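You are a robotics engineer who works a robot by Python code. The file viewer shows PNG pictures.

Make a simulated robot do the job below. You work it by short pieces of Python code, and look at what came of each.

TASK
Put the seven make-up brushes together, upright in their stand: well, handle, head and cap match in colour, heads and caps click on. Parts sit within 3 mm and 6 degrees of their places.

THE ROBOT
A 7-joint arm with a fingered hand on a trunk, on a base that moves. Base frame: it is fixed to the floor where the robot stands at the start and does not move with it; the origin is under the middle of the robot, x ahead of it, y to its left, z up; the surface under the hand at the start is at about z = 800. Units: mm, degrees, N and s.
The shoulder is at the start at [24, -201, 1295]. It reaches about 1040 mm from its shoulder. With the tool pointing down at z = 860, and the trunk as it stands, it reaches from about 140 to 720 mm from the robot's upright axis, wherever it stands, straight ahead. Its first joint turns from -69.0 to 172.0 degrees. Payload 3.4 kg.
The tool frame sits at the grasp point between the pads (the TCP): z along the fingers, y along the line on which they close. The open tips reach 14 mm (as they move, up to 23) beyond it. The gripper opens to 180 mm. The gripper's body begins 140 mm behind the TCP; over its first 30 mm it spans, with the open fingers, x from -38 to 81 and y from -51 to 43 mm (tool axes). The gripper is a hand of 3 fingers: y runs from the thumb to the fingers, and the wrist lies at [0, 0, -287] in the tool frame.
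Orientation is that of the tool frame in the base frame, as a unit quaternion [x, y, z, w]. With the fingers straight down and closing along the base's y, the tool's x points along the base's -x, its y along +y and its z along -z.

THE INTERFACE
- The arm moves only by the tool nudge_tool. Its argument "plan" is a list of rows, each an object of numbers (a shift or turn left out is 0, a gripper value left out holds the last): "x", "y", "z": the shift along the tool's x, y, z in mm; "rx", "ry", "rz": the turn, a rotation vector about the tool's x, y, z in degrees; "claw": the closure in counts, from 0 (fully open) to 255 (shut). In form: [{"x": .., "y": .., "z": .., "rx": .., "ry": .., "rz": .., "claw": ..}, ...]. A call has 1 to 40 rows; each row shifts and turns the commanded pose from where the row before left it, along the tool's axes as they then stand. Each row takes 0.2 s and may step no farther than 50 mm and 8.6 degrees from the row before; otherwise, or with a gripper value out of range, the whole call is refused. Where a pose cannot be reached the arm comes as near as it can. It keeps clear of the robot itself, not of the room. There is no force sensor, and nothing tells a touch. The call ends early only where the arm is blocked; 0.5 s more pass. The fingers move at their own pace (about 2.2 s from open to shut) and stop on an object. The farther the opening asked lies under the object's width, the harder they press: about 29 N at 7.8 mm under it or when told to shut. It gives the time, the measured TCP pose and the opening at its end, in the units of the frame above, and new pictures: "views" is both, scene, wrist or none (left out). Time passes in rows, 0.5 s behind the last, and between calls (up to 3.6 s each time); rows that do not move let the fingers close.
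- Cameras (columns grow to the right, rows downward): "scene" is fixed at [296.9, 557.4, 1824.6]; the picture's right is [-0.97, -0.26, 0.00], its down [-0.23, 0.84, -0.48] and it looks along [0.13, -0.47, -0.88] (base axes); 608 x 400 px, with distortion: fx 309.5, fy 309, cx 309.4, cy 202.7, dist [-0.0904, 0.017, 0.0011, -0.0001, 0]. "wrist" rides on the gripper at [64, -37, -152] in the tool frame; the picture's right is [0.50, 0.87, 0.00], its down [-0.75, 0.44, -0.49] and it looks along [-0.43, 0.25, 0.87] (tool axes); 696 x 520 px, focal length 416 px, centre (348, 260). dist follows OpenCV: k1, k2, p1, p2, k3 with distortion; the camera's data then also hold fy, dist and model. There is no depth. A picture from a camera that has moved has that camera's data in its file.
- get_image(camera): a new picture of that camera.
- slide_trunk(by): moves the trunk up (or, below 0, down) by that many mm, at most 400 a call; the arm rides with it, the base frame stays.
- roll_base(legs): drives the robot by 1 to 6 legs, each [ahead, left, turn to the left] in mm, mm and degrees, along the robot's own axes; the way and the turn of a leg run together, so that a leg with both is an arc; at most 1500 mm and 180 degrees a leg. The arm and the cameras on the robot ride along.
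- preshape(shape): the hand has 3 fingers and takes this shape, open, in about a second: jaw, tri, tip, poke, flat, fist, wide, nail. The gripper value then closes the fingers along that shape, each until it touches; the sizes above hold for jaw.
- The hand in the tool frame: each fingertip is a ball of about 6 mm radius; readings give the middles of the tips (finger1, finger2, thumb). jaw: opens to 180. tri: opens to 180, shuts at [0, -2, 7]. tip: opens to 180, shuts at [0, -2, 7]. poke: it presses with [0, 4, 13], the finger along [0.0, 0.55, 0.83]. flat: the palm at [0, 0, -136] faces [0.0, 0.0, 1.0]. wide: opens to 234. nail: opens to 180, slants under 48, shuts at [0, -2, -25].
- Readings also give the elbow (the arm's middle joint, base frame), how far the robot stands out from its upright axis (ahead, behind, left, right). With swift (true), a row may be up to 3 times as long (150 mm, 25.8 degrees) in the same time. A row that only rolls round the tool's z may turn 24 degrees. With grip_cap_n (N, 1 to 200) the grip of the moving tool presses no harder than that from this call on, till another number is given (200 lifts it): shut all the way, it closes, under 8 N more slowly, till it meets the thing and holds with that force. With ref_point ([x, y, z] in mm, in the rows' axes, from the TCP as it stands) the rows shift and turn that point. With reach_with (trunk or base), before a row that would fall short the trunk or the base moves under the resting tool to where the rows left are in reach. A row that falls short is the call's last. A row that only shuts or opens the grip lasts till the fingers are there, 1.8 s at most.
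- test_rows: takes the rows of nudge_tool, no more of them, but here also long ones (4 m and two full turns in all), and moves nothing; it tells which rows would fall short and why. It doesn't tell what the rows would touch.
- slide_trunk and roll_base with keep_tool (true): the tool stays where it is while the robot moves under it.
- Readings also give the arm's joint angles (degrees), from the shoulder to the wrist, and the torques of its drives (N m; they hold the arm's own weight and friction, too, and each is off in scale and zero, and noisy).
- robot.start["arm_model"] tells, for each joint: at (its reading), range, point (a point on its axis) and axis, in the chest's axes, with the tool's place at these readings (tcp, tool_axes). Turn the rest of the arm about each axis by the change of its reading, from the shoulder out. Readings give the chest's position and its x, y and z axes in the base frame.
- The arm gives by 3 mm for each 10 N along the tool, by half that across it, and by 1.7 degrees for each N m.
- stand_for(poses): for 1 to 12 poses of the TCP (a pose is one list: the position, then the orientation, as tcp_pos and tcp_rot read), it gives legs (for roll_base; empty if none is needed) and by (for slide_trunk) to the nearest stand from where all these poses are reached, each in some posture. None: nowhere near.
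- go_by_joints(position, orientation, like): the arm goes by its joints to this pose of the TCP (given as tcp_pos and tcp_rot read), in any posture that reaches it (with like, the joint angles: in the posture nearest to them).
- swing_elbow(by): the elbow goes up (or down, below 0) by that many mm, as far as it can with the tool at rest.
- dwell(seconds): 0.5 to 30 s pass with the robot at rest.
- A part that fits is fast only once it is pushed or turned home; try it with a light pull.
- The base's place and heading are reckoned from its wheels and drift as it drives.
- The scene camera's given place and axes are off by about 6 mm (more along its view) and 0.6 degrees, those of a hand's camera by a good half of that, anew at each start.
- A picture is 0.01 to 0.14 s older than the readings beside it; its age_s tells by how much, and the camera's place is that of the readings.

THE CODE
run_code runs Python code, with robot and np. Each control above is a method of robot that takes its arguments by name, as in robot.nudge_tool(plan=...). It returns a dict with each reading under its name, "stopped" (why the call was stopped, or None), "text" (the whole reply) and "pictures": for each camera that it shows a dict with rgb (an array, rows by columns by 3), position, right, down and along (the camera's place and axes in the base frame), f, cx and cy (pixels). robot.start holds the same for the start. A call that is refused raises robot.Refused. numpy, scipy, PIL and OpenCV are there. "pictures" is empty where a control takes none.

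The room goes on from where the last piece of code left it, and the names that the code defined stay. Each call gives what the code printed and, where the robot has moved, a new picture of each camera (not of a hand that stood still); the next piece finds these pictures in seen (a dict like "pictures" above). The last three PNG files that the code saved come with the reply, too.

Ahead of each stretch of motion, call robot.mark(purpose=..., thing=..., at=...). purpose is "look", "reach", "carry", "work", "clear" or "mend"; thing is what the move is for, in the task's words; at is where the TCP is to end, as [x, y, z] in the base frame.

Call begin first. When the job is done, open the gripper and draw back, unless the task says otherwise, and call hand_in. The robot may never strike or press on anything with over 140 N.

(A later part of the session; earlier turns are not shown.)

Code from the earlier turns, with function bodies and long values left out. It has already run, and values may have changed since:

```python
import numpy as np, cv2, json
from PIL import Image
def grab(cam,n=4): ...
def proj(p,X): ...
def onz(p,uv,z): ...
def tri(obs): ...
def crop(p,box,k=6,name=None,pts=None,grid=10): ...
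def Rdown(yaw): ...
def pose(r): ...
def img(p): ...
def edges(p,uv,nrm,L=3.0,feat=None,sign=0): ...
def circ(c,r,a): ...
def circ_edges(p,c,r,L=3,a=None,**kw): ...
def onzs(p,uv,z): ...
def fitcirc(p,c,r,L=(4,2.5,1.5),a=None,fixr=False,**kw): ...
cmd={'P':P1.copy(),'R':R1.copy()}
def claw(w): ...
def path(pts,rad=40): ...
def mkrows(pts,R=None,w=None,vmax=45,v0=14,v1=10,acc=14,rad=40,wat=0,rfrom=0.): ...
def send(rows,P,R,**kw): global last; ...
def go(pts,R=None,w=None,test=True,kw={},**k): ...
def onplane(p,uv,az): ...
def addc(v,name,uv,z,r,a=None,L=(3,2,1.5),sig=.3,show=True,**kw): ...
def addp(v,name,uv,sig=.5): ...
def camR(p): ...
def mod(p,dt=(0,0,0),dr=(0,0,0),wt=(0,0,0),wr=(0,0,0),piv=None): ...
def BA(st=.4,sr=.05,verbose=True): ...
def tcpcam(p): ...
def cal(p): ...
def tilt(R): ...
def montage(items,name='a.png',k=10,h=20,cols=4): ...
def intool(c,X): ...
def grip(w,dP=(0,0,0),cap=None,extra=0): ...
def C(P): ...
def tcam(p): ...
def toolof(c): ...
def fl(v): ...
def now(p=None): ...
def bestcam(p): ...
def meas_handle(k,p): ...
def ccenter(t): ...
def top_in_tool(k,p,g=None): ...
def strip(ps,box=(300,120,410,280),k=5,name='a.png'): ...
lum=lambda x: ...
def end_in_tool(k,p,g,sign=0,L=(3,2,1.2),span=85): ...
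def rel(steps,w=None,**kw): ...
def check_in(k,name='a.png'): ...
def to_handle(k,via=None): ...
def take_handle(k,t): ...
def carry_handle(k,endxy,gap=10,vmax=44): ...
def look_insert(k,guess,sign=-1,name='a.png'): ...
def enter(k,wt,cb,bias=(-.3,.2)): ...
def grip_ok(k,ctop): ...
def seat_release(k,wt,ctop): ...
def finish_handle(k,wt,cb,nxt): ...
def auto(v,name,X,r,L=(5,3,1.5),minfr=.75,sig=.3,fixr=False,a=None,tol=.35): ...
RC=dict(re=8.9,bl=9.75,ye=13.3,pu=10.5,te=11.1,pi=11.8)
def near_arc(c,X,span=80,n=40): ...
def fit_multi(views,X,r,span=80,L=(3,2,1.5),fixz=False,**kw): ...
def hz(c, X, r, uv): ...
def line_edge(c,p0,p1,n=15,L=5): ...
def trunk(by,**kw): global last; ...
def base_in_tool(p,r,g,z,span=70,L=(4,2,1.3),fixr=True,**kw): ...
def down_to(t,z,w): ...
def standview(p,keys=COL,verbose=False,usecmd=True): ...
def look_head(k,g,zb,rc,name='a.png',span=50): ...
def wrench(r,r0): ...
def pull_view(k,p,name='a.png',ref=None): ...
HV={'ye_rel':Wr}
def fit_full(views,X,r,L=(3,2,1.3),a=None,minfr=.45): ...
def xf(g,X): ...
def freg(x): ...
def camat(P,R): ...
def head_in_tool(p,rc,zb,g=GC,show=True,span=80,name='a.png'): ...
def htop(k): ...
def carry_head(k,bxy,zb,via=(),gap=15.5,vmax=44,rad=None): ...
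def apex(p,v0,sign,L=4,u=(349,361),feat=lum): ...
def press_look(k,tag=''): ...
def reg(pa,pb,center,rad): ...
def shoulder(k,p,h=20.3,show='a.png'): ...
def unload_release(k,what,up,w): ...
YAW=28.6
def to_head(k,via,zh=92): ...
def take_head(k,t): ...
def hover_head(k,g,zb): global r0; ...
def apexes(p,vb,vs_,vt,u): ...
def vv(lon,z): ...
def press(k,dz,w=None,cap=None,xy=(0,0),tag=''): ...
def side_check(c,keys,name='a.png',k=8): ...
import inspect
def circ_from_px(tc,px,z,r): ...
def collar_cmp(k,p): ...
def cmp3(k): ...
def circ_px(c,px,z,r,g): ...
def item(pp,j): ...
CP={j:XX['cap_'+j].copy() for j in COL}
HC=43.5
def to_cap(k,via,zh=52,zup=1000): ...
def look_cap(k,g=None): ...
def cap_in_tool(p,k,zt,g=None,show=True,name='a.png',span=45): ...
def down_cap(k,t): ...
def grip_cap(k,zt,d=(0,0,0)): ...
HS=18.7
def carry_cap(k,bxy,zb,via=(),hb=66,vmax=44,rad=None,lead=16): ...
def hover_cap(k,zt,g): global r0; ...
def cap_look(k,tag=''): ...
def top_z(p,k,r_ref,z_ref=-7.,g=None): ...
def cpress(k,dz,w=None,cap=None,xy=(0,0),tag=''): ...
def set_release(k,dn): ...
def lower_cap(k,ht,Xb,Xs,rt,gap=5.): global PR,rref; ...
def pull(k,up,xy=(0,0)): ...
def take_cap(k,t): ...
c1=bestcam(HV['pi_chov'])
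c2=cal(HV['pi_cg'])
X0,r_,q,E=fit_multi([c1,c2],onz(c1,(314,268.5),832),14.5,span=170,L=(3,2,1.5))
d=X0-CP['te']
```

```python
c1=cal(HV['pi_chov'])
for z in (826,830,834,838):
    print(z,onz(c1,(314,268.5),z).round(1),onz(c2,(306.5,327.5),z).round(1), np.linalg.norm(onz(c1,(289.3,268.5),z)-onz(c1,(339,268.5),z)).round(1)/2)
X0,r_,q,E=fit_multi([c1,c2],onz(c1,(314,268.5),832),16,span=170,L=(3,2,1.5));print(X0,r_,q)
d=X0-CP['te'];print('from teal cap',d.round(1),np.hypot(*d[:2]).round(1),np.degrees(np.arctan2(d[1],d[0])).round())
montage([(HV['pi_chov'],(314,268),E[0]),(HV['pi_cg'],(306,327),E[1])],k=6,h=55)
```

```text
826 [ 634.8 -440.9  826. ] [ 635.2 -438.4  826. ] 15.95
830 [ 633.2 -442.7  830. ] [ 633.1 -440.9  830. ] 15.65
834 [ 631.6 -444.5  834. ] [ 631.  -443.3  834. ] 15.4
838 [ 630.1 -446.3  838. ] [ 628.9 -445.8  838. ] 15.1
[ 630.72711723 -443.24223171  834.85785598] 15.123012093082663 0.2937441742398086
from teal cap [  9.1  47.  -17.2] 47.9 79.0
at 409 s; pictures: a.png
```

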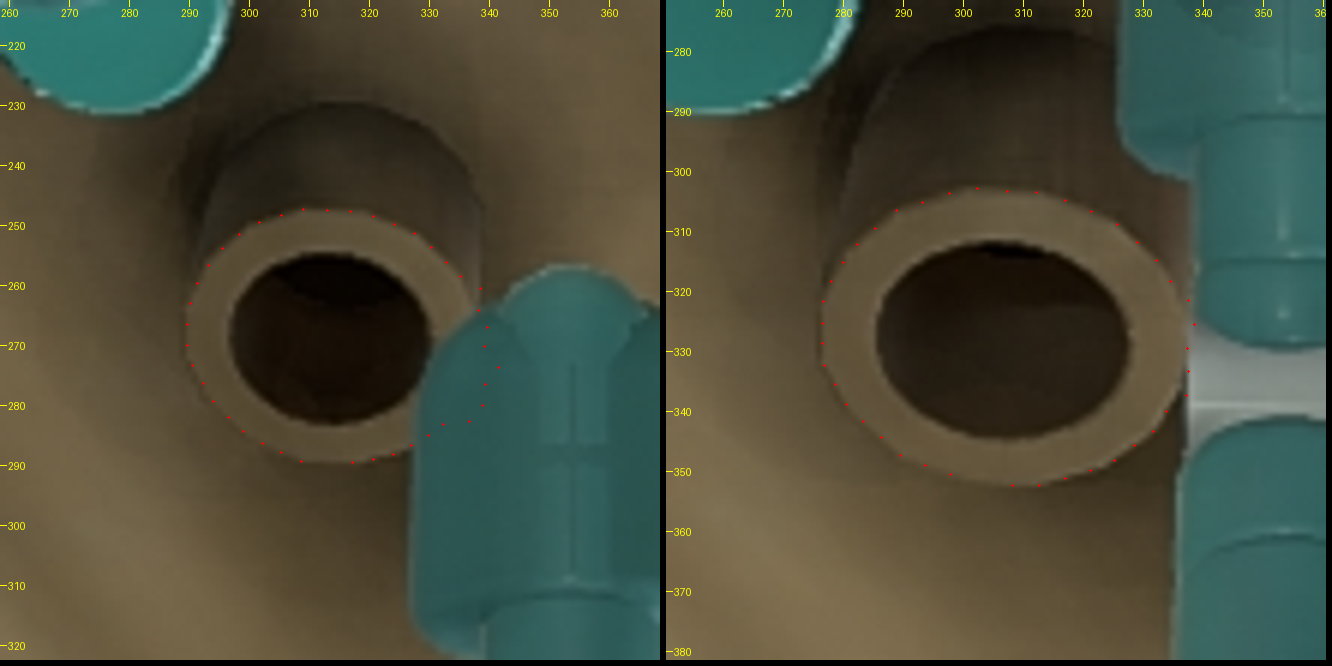

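```python
YAW0=YAW;YAW=8.6
print(Rdown(YAW)@np.array([-.866,.5,0]),Rdown(YAW0)@np.array([-.866,.5,0]))
k='te';t=to_cap('te',[[500,110,1003]],zup=1005)
```

```text
[0.78149535 0.6238758  0.        ] [0.52098733 0.85353864 0.        ]
t 414.5 stop None cmd [ 623.2 -490.8  902.7] meas-cmd [-0.9  0.1  0.4] rot [-0.02  0.23  0.35] w 39.7 q [55.3, 86.3, -77.0, 54.7, 101.0, -70.8, -102.1]
te top [ 620.9 -489.6  852.1] r 11.2 0.14 base [ 621.  -489.4  808.6] 10.97 0.07 model 11.1 in tool [ 1.26  1.79 50.93] [ 1.    1.85 94.43]
at 414 s; pictures: scene, wrist, a.png
```

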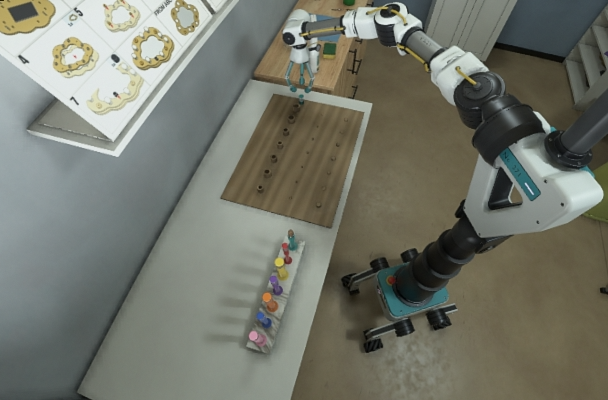

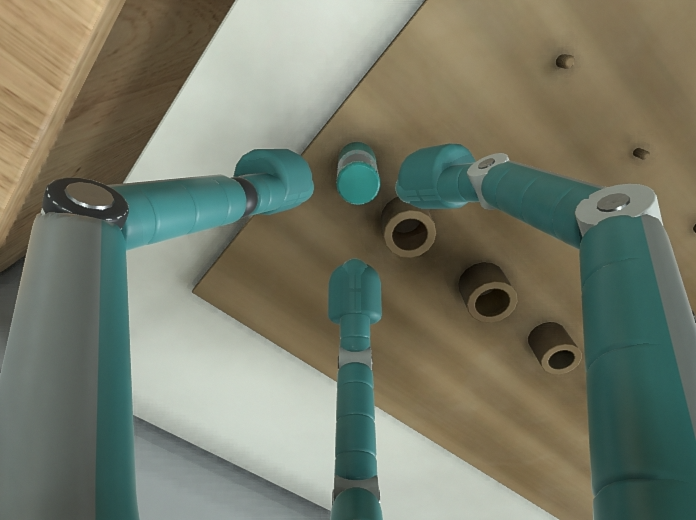

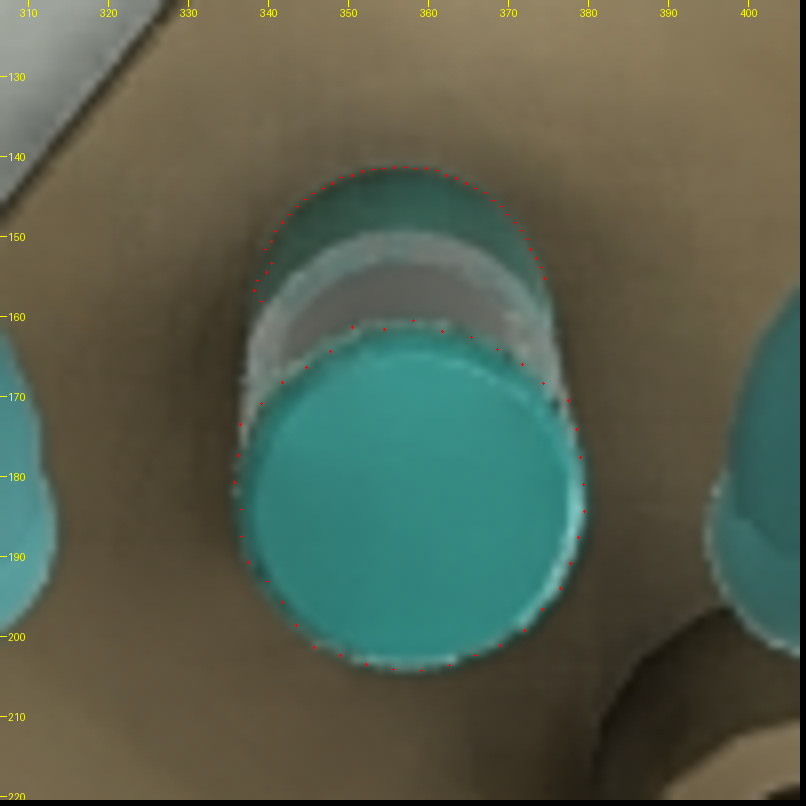

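```python
GC=np.array([.8,-.3])
Xt,rt,Xb=take_cap('te',t)
```

```text
t 417.0 stop None cmd [ 622.4 -488.8  844.8] meas-cmd [-1.2  2.   1.5] rot [-0.02  0.23  0.35] w 31.9 q [49.9, 81.3, -77.9, 49.1, 104.5, -65.2, -104.6]
z by camera -5.1 by reading -6.6
cap top [ 1.33 -2.85 -6.43] r 11.28 0.17 base [ 0.81 -2.69 37.07] 0.07
offset [ 0.27 -2.47  0.  ]
t 418.3 stop None cmd [ 622.5 -491.3  844.8] meas-cmd [-1.6  1.8  1.4] rot [-0.02  0.23  0.35] w 18.7 q [49.9, 81.0, -77.8, 48.1, 104.8, -65.4, -105.3]
tips [[12.0, 7.4, 6.9], [-14.2, 7.4, 7.0], [-0.1, -13.8, 7.1]]
(array([-1.1,  0.8]), np.float64(14.7))
cap top [ 0.14  0.1  -6.43] r 11.28 0.14 base [ 0.1  -0.52 37.07] 0.05
at 418 s; pictures: scene, wrist, a.png
```

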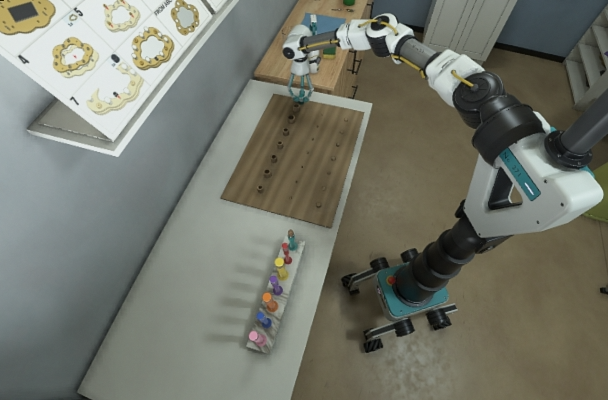

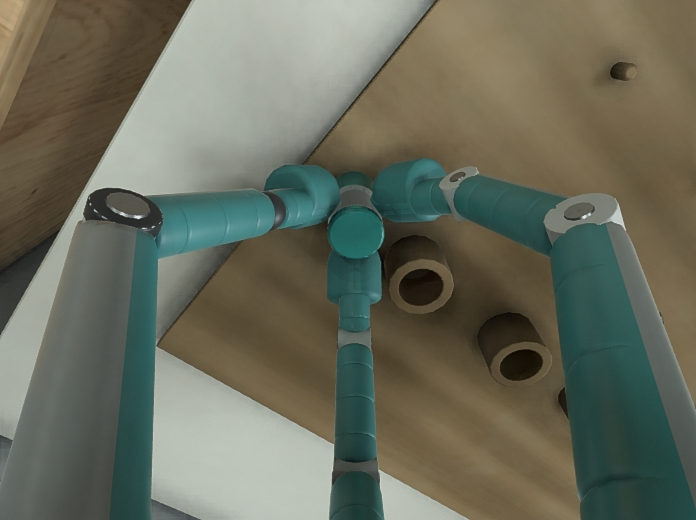

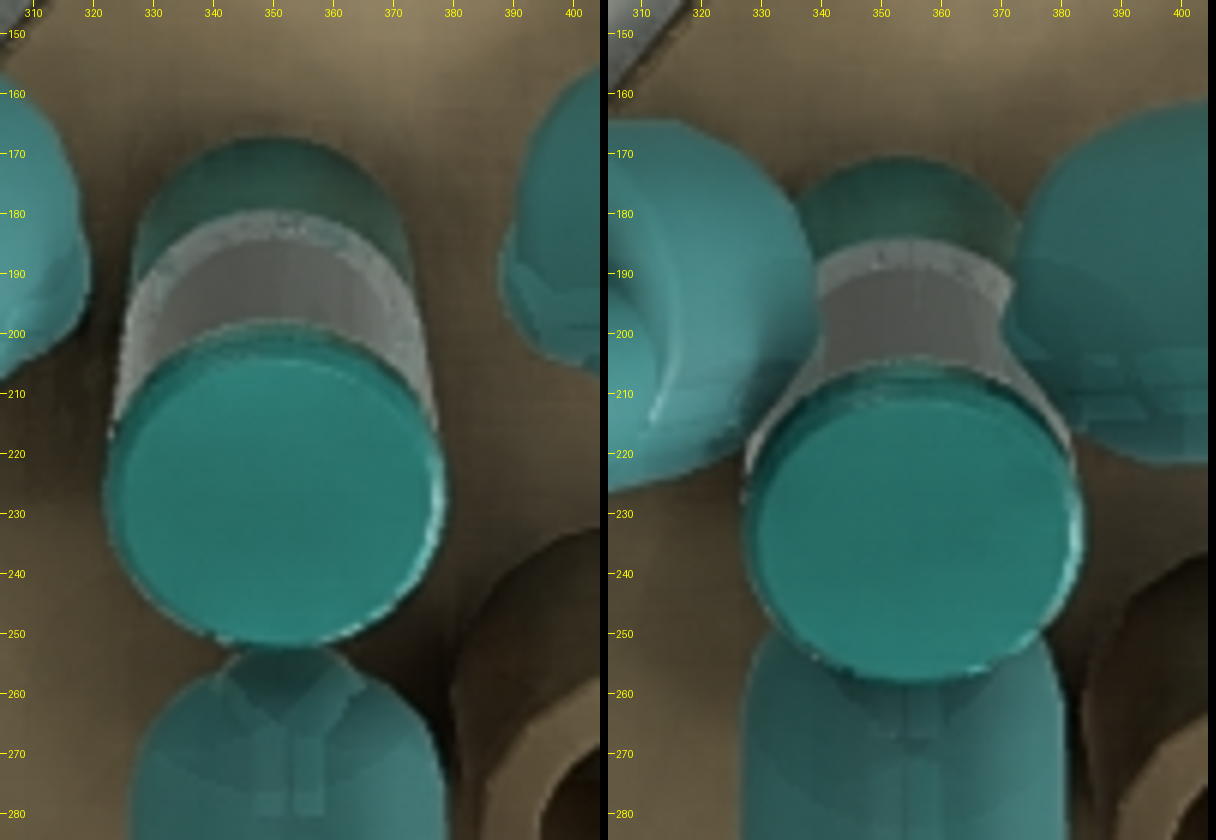

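```python
p0=now();zt=Xt[2]
r=carry_cap('te',Xb[:2],zt+HC,via=[[p0[0],p0[1],920],[490,70,1028]],rad=[25,80,14],vmax=48)
ht,Xt,rt,Xb,Xs=hover_cap('te',zt,Xb[:2])
```

```text
t 424.0 stop None cmd [ 456.2  203.2 1012.1] meas-cmd [-2.8  0.8  2.6] rot [-0.01  0.11  0.23] w 18.6 q [66.9, 46.8, -67.5, 120.4, 78.6, -102.3, 0.8]
wells ['te', 'pu', 'or'] tool-cmd [-2.48  0.12  1.68] handle top in tool [ -1.47  -0.1  103.35]
cap top [ 0.05  0.04 -6.43] r 11.28 0.18 base [ 0.09 -0.81 37.07] 0.19 shoulder [-1.52 -0.08 84.65] 0.05
at 424 s; pictures: scene, wrist, a.png, b.png
```

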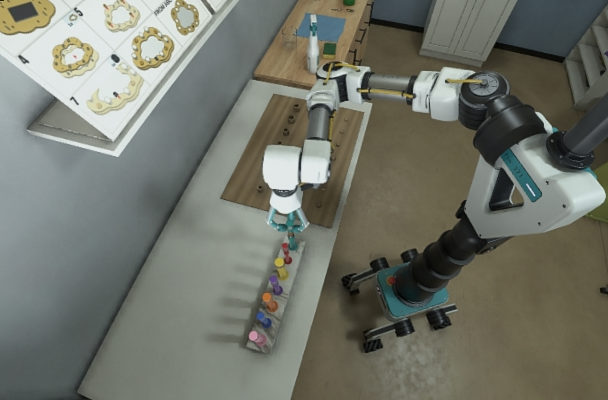

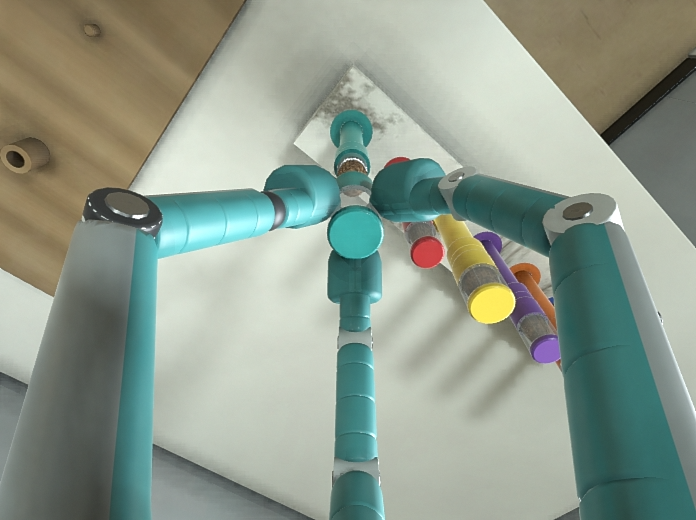

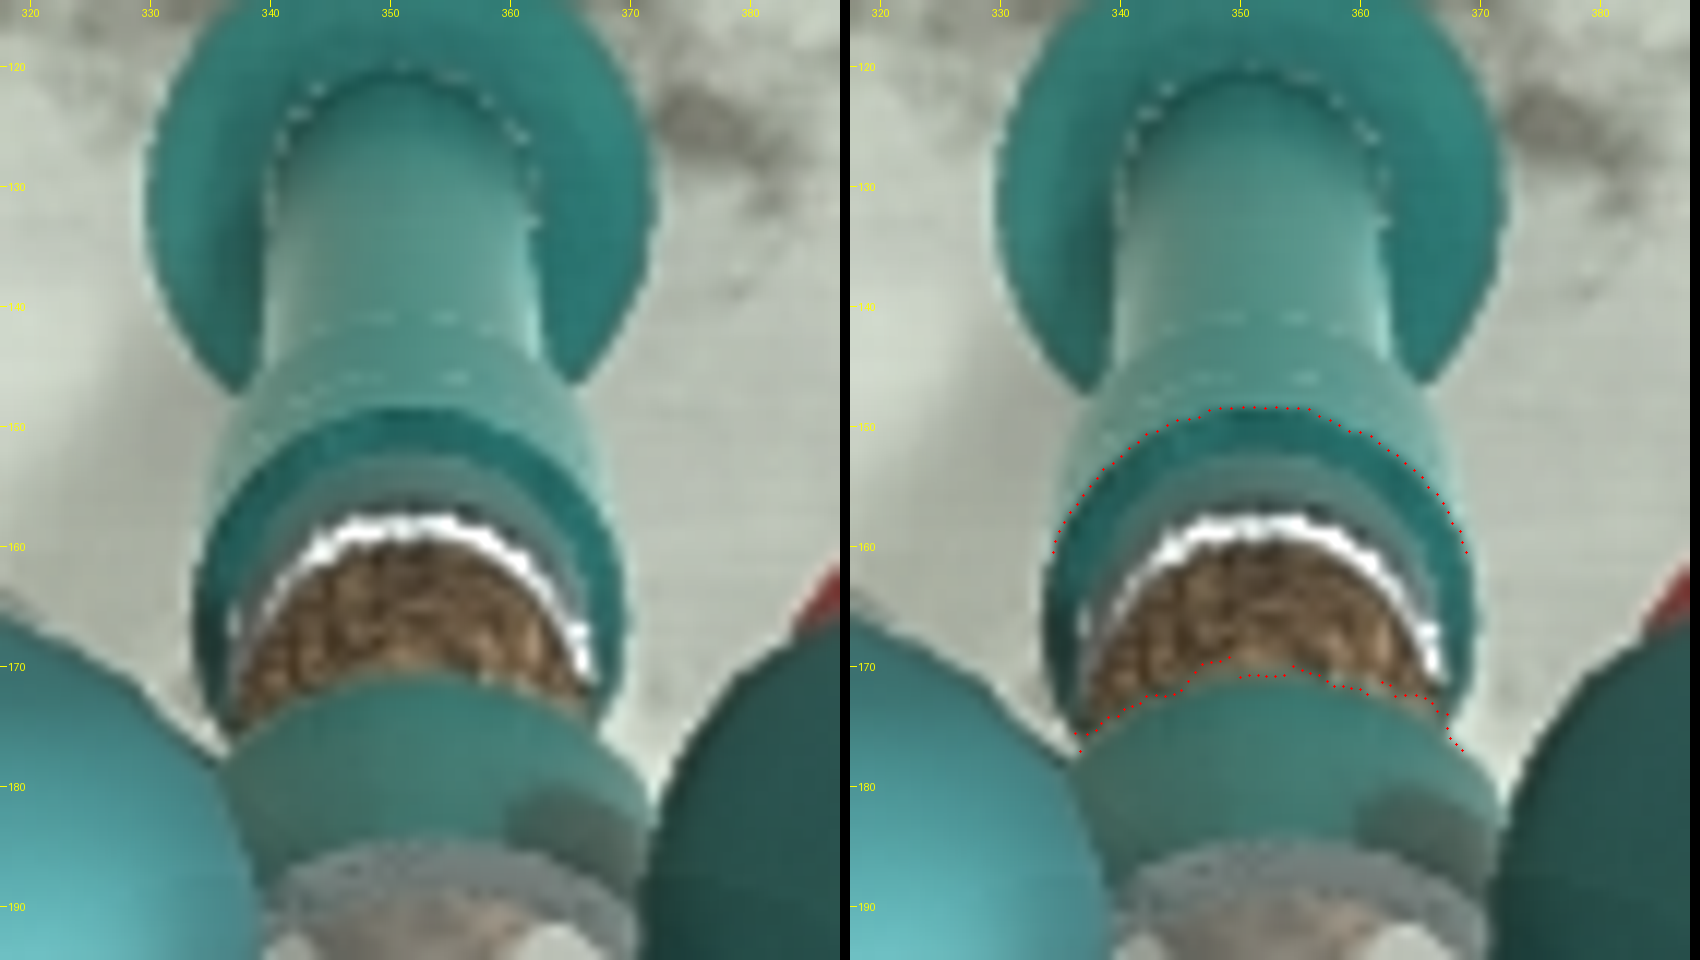

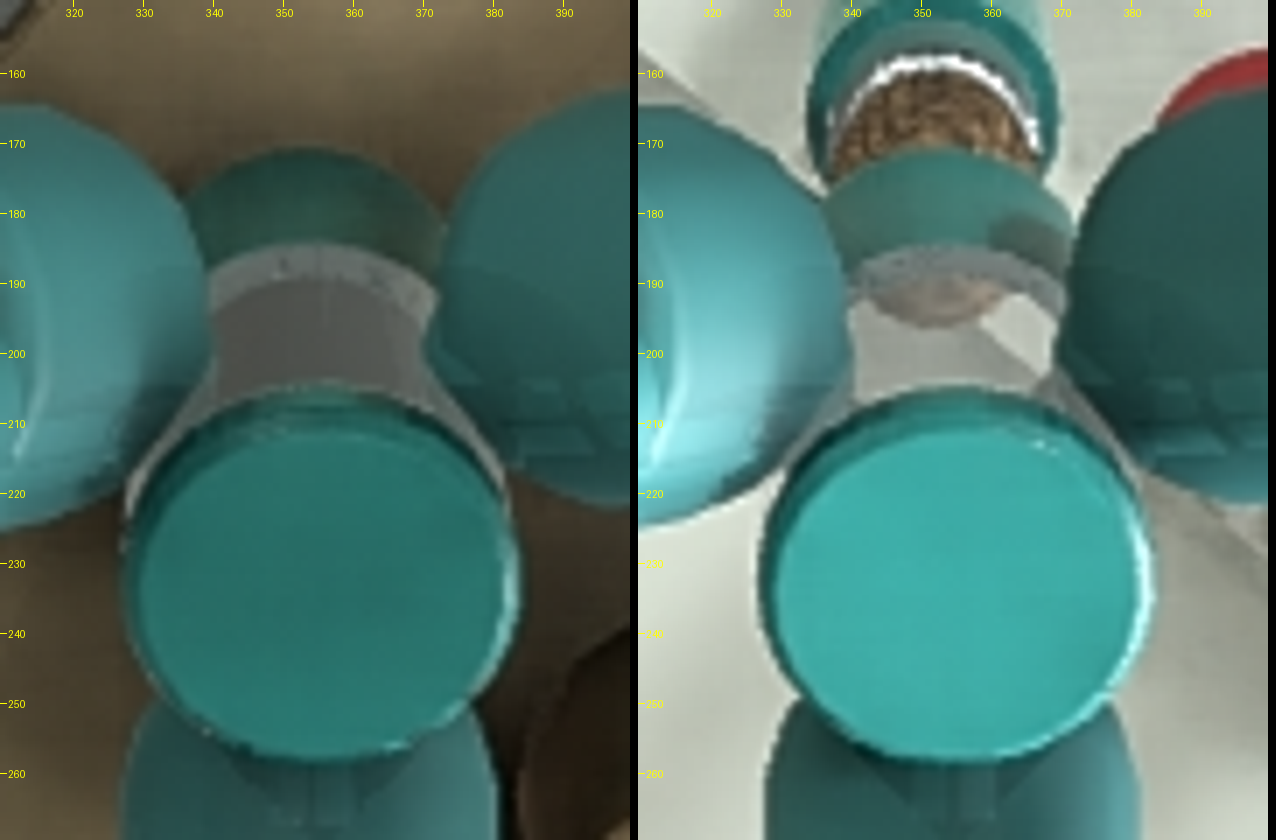

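```python
p,ht=lower_cap('te',ht,np.r_[-.15,-.55,Xb[2]],Xs,rt)
```

```text
correction [-1.35  0.46] down 42.6
t 426.0 stop None cmd [457.5 203.9 969.5] meas-cmd [-3.   1.9  2.1] rot [-0.13  0.22  0.35] w 17.8 q [64.5, 46.8, -70.9, 118.9, 74.5, -98.1, -0.5]
lowered shoulder in tool [ 0.72 -0.29 41.45] give [-1.64  0.03  1.06] F [ 0.7 -0.5  0.2] w 17.8 tips (array([-1.4,  1. ]), np.float64(14.9)) 2
cap top by size [-0.02 -0.67 -6.58] r at ref 11.25 0.19
gap by size 4.5
at 426 s; pictures: scene, wrist, a.png
```

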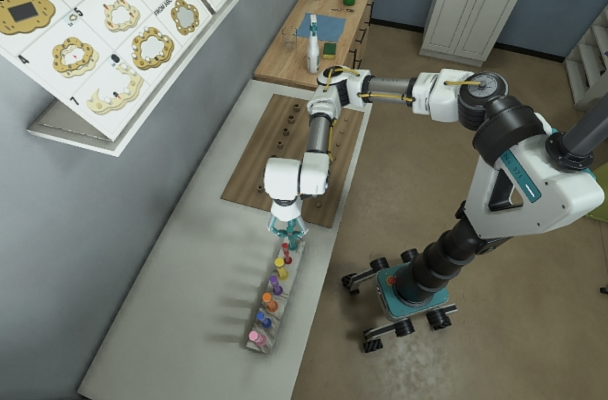

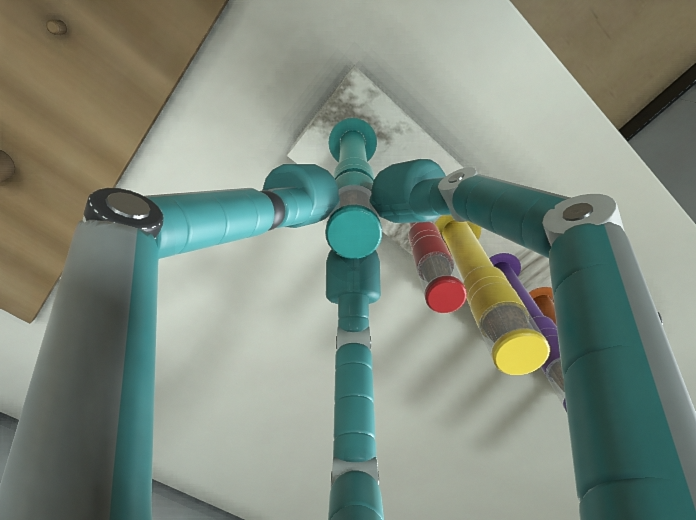

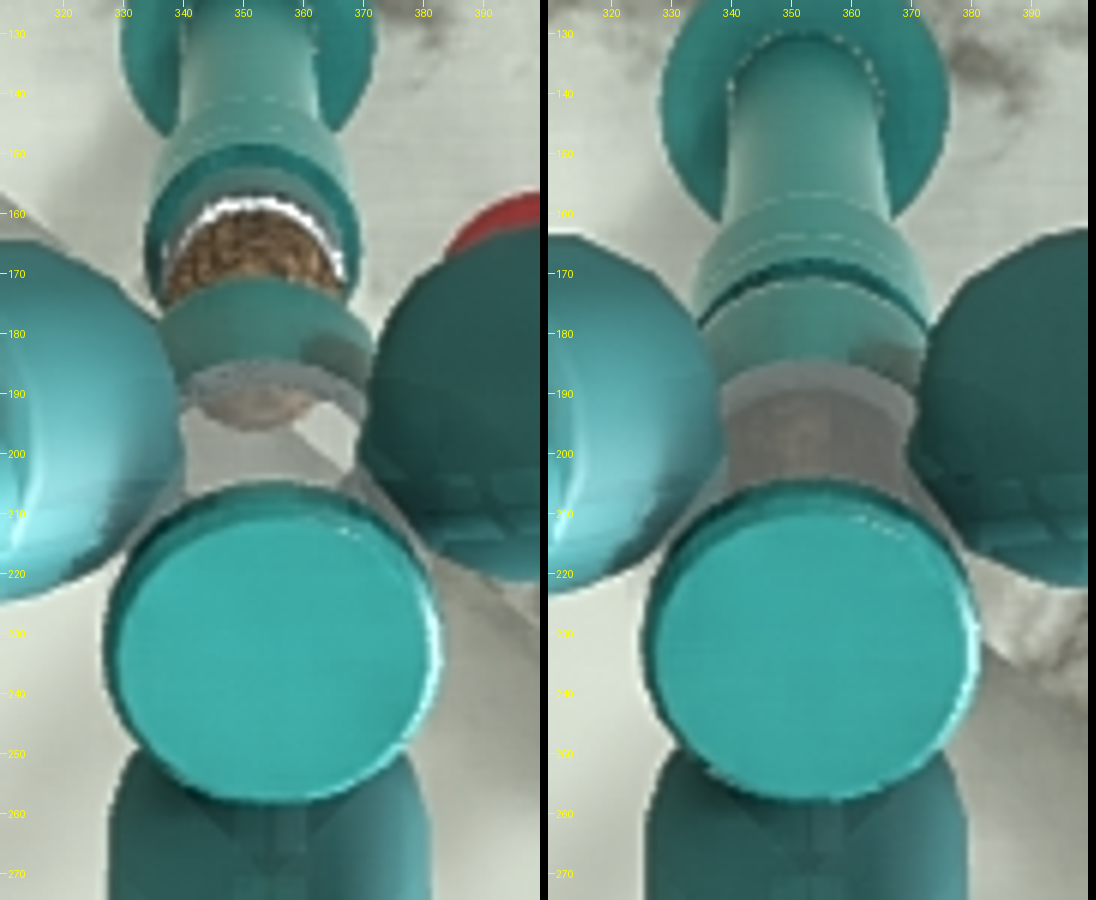

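```python
p,ht=cpress('te',17,w=9,cap=22,xy=(1.5,-1.4),tag='press')
```

```text
t 428.3 stop None cmd [456.2 202.3 952.5] meas-cmd [-1.7  2.4 11.4] rot [ 0.36 -0.2   0.46] w 20.2 q [63.5, 47.1, -71.2, 118.8, 73.0, -96.9, -0.9]
press shoulder in tool [ 0.63 -0.36 33.83] give [-0.86  1.38 10.44] F [-0.   0.9 18.2] w 20.2 tips (array([-2.2,  1.3]), np.float64(13.7)) 2
cap top by size [-1.05  0.72 -9.25] r at ref 11.46 0.17
gap by size -0.4
at 428 s; pictures: scene, wrist, a.png
```

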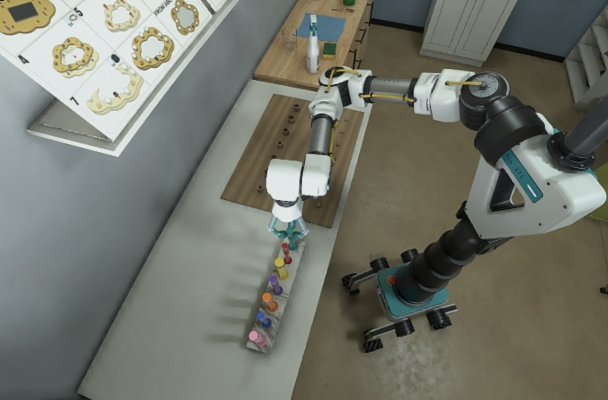

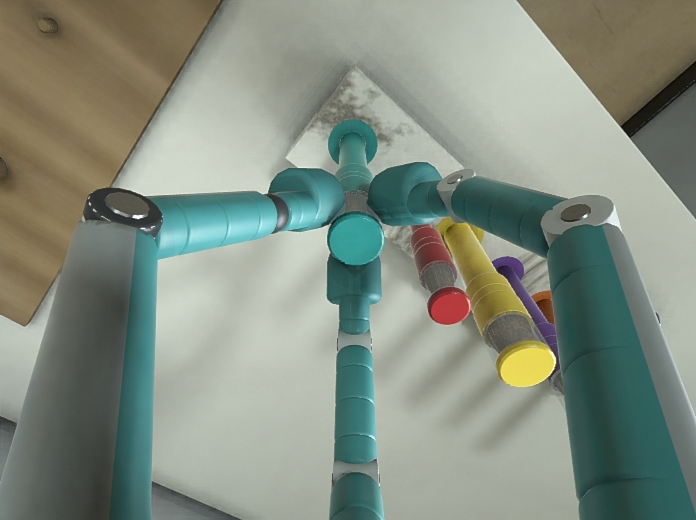

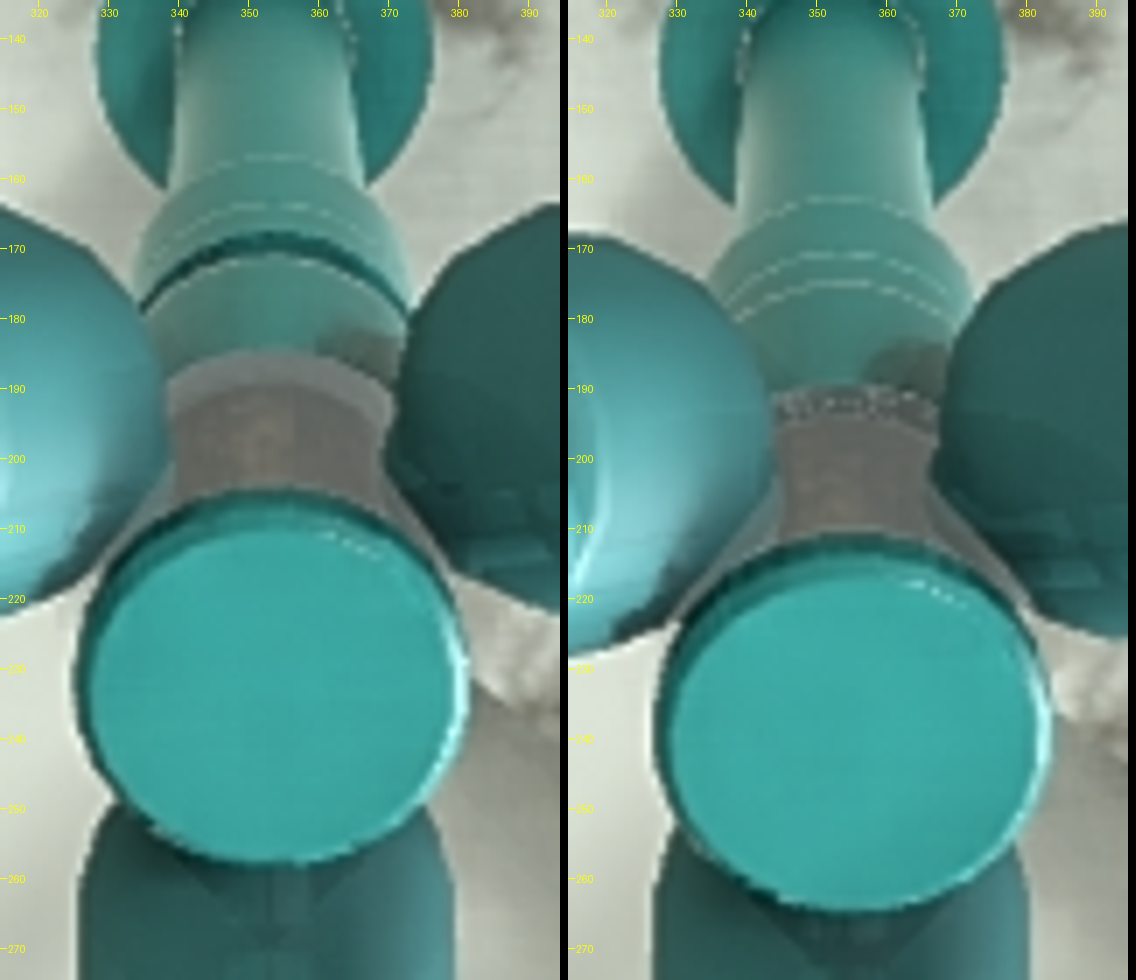

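```python
p,ht=pull('te',15,(-.8,.8))
```

```text
t 429.9 stop None cmd [456.9 203.2 967.5] meas-cmd [-2.4  0.3  1.5] rot [0.11 0.12 0.35] w 20.0 q [64.0, 47.1, -70.8, 119.2, 74.1, -97.9, -0.5]
pull shoulder in tool [-0.1   0.42 38.89] give [-1.86 -0.15  0.5 ] F [ 1.   1.4 -2.5] w 20.0 tips (array([-2.1,  1.4]), np.float64(13.8)) 2
cap top by size [-0.62  0.65 -8.32] r at ref 11.38 0.13
cap is up by 3.7
at 430 s; pictures: scene, wrist, a.png
```

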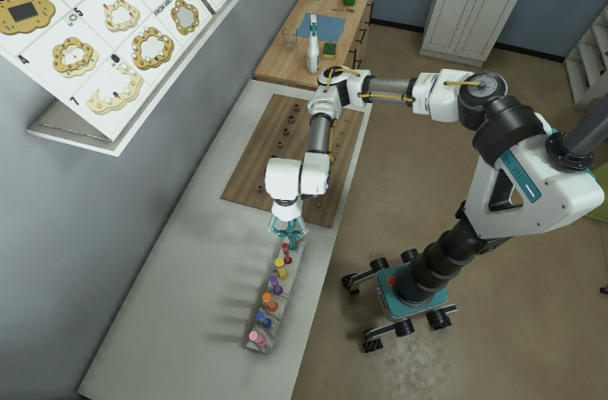

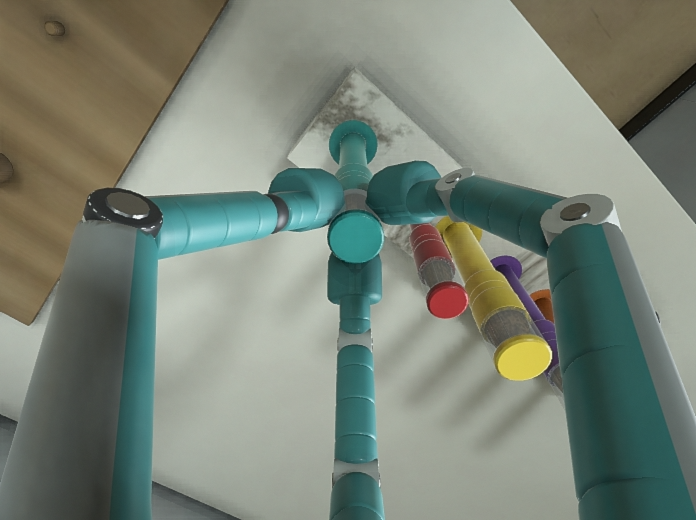

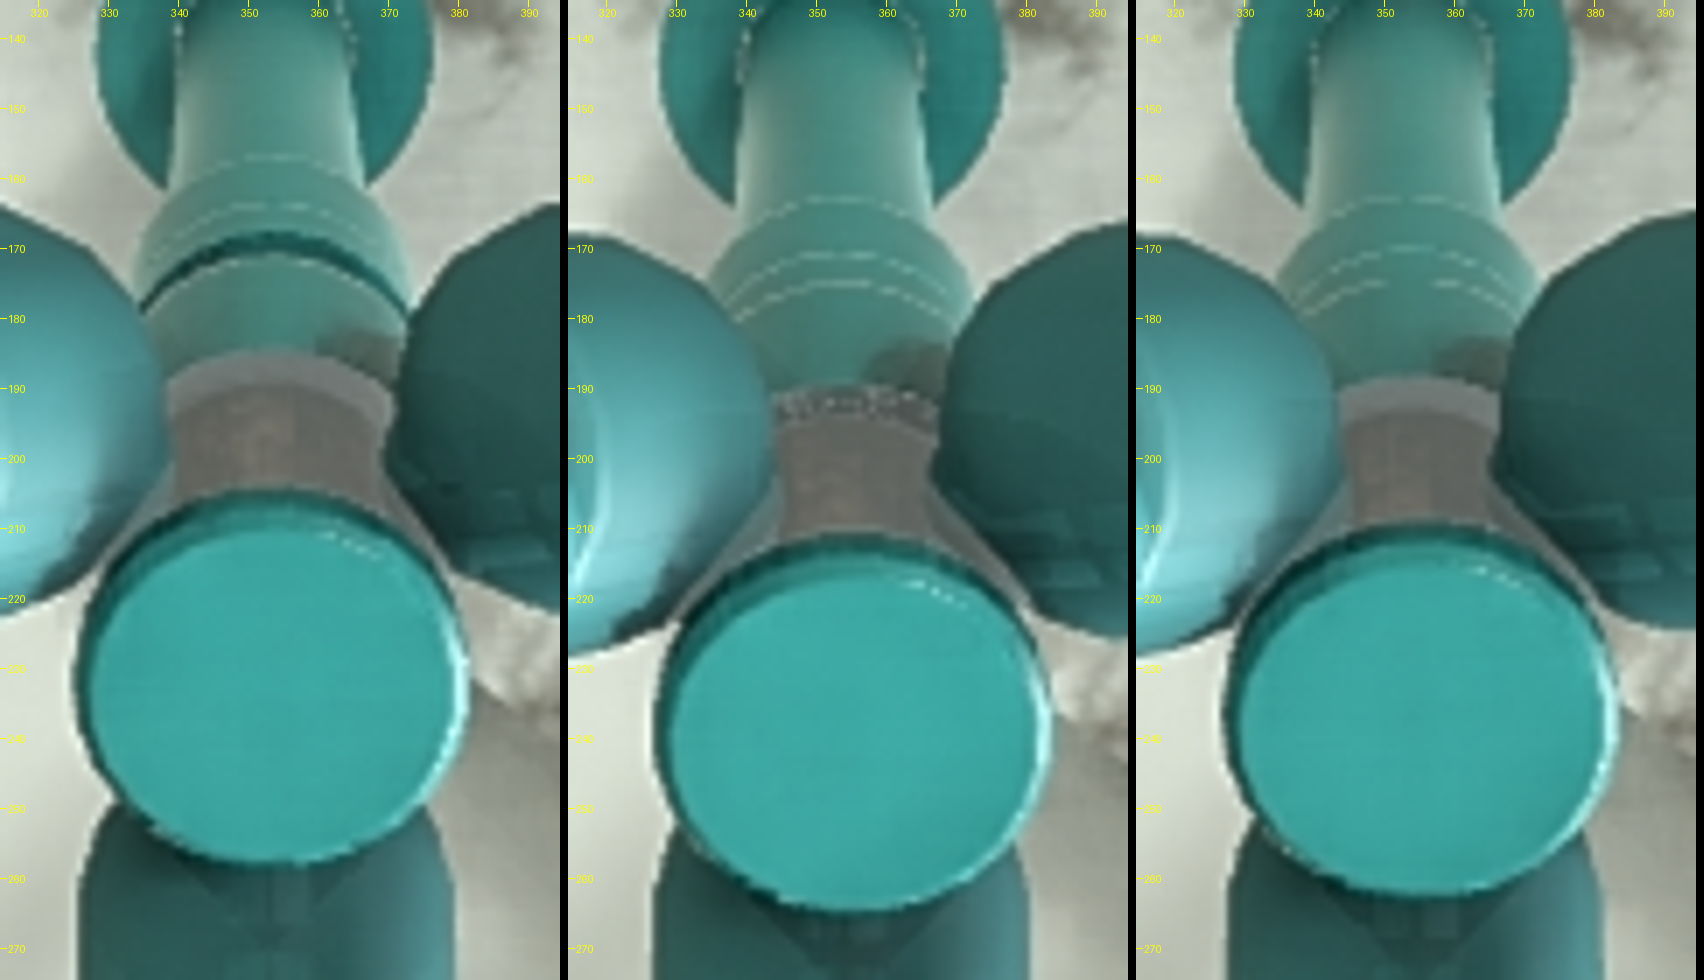

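```python
p=set_release('te',5.3)
YAW=YAW0;R=Rdown(YAW);p0=cmd['P']
robot.mark(purpose='clear',thing='brushes in their stand',at=[500.,120.,1050.])
r=go([[p0[0],p0[1],1020],[500,120,1050]],R,w=150,v0=12,acc=10,vmax=30,v1=8,rad=25,wat=3,rfrom=.3)
r=robot.dwell(seconds=1.5);last=r
p=grab('wrist',8);HV['final']=p
c,ks,dx=standview(p);print(ks)
crop(p,(330,100,640,480),3,'b.png')
```

```text
t 431.5 stop None cmd [456.9 203.2 962.2] meas-cmd [-2.7  1.1  2.7] rot [0.11 0.12 0.35] w 33.3 q [63.6, 46.9, -71.1, 118.9, 73.6, -97.6, -0.6]
released shoulder in tool [-0.7   0.73 34.39] give [-2.44 -0.45  1.3 ] F [ 1.3  0.2 -1.2] w 33.3 tips (array([-0.8,  0.4]), np.float64(22.0)) 4
cap top by size [ 0.04  0.52 -9.27] r at ref 11.46 0.24
cap top above its place by size 0.2 xy off [ 0.7 -0.2]
t 433.7 stop None cmd [ 500.  120. 1050.] meas-cmd [-2.3  1.5  3.1] rot [0.19 0.17 0.11] w 150.7 q [70.6, 58.6, -65.1, 121.0, 85.1, -102.0, -28.6]
['te']
at 435 s; pictures: scene, wrist, a.png, b.png
```

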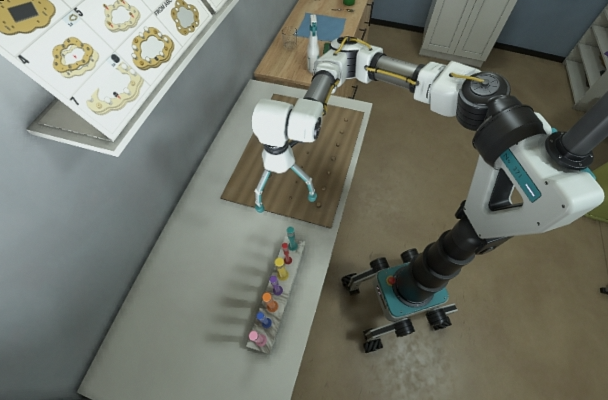

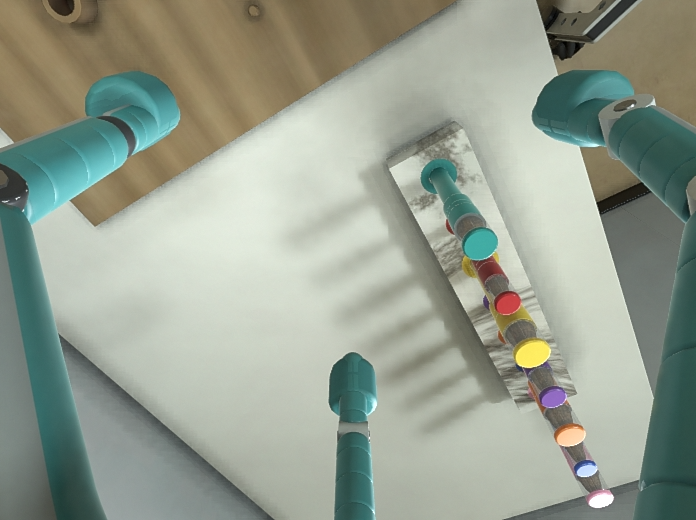

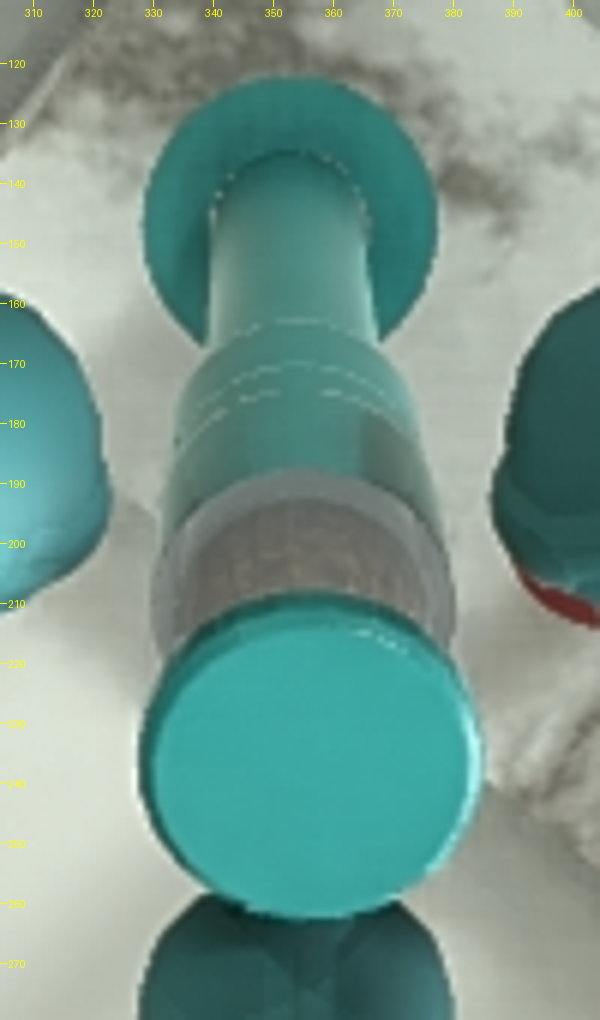

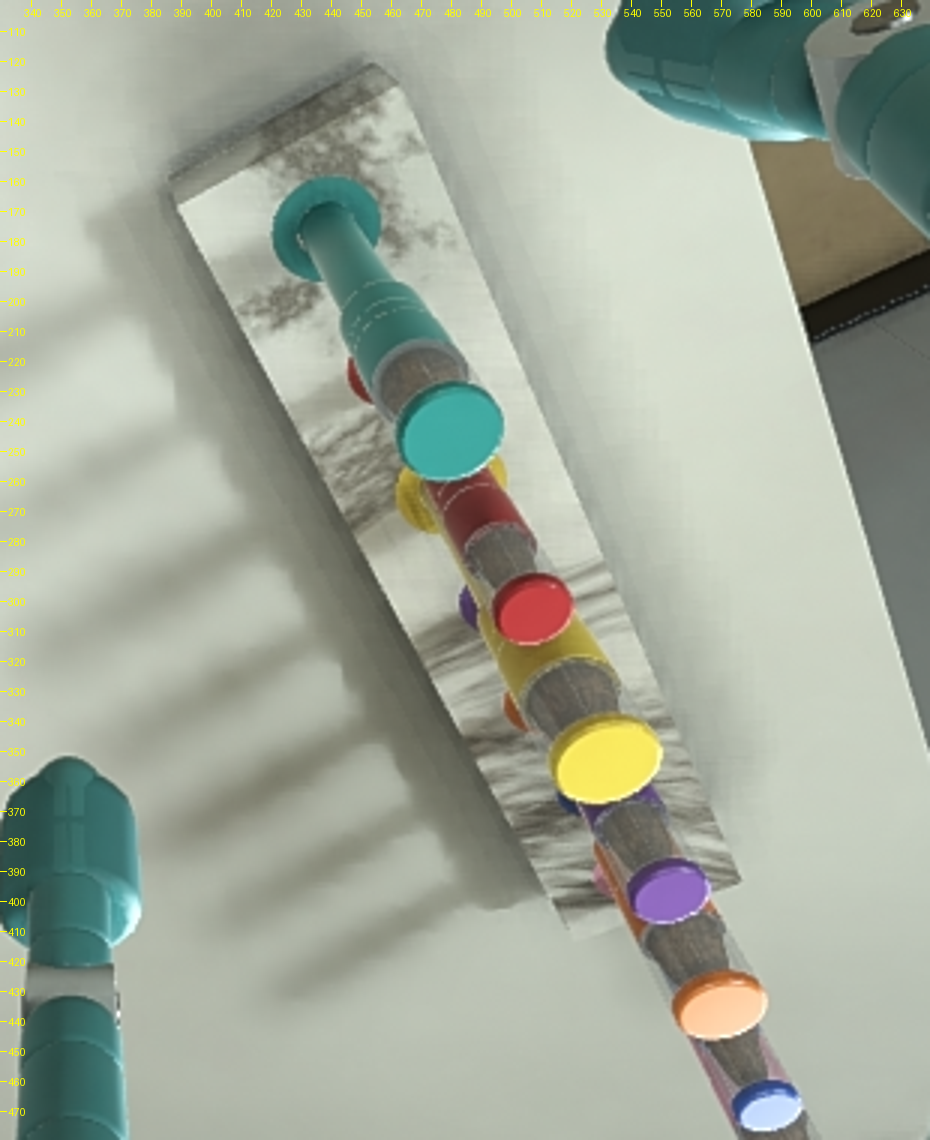

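```python
p=HV['final'];c=cal(p);a=np.radians(np.arange(0,360,15));it=[]
for j in ['te','re','ye','pu','or','bl','pi']:
    T=htop(j)+[0,0,HS+HC]
    far=np.radians(np.degrees(np.arctan2(*(T-c['position'])[1::-1]))+np.linspace(-100,100,40))
    X,rr,q,e=fitcirc(c,T,RC[j]-.35,L=(3,2,1.3),a=far,fixr=True)
    v=c['position']-T;tn=np.hypot(*v[:2])/v[2]
    print(j,'cap top offset (x,y)',(X-T)[:2].round(1),'q',round(q,2),'mm of y per mm of height',round(tn,2))
    it.append((p,proj(c,T)[0],proj(c,circ(T,RC[j]-.35,a))))
montage(it,'a.png',k=7,h=28,cols=4)
s=grab('scene',6)
im=Image.new('RGB',(1216,800));im.paste(Image.fromarray(np.uint8(robot.start['pictures']['scene']['rgb'])),(0,0));im.paste(Image.fromarray(np.uint8(s['rgb'])),(608,0))
im.paste(Image.fromarray(np.uint8(s['rgb'])).crop((220,215,340,365)).resize((320,400),Image.LANCZOS),(750,400));im.save('b.png')
```

```text
te cap top offset (x,y) [ 0.8 -0.8] q 0.16 mm of y per mm of height 0.63
re cap top offset (x,y) [ 1.3 -1.1] q 0.31 mm of y per mm of height 0.85
ye cap top offset (x,y) [ 0.7 -1.7] q 0.13 mm of y per mm of height 1.08
pu cap top offset (x,y) [ 0.4 -1.4] q 0.15 mm of y per mm of height 1.3
or cap top offset (x,y) [ 1.  -2.6] q 0.16 mm of y per mm of height 1.53
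bl cap top offset (x,y) [ 1.  -3.5] q 0.18 mm of y per mm of height 1.76
pi cap top offset (x,y) [ 0.9 -3.3] q 0.18 mm of y per mm of height 1.98
at 435 s; pictures: a.png, b.png
```

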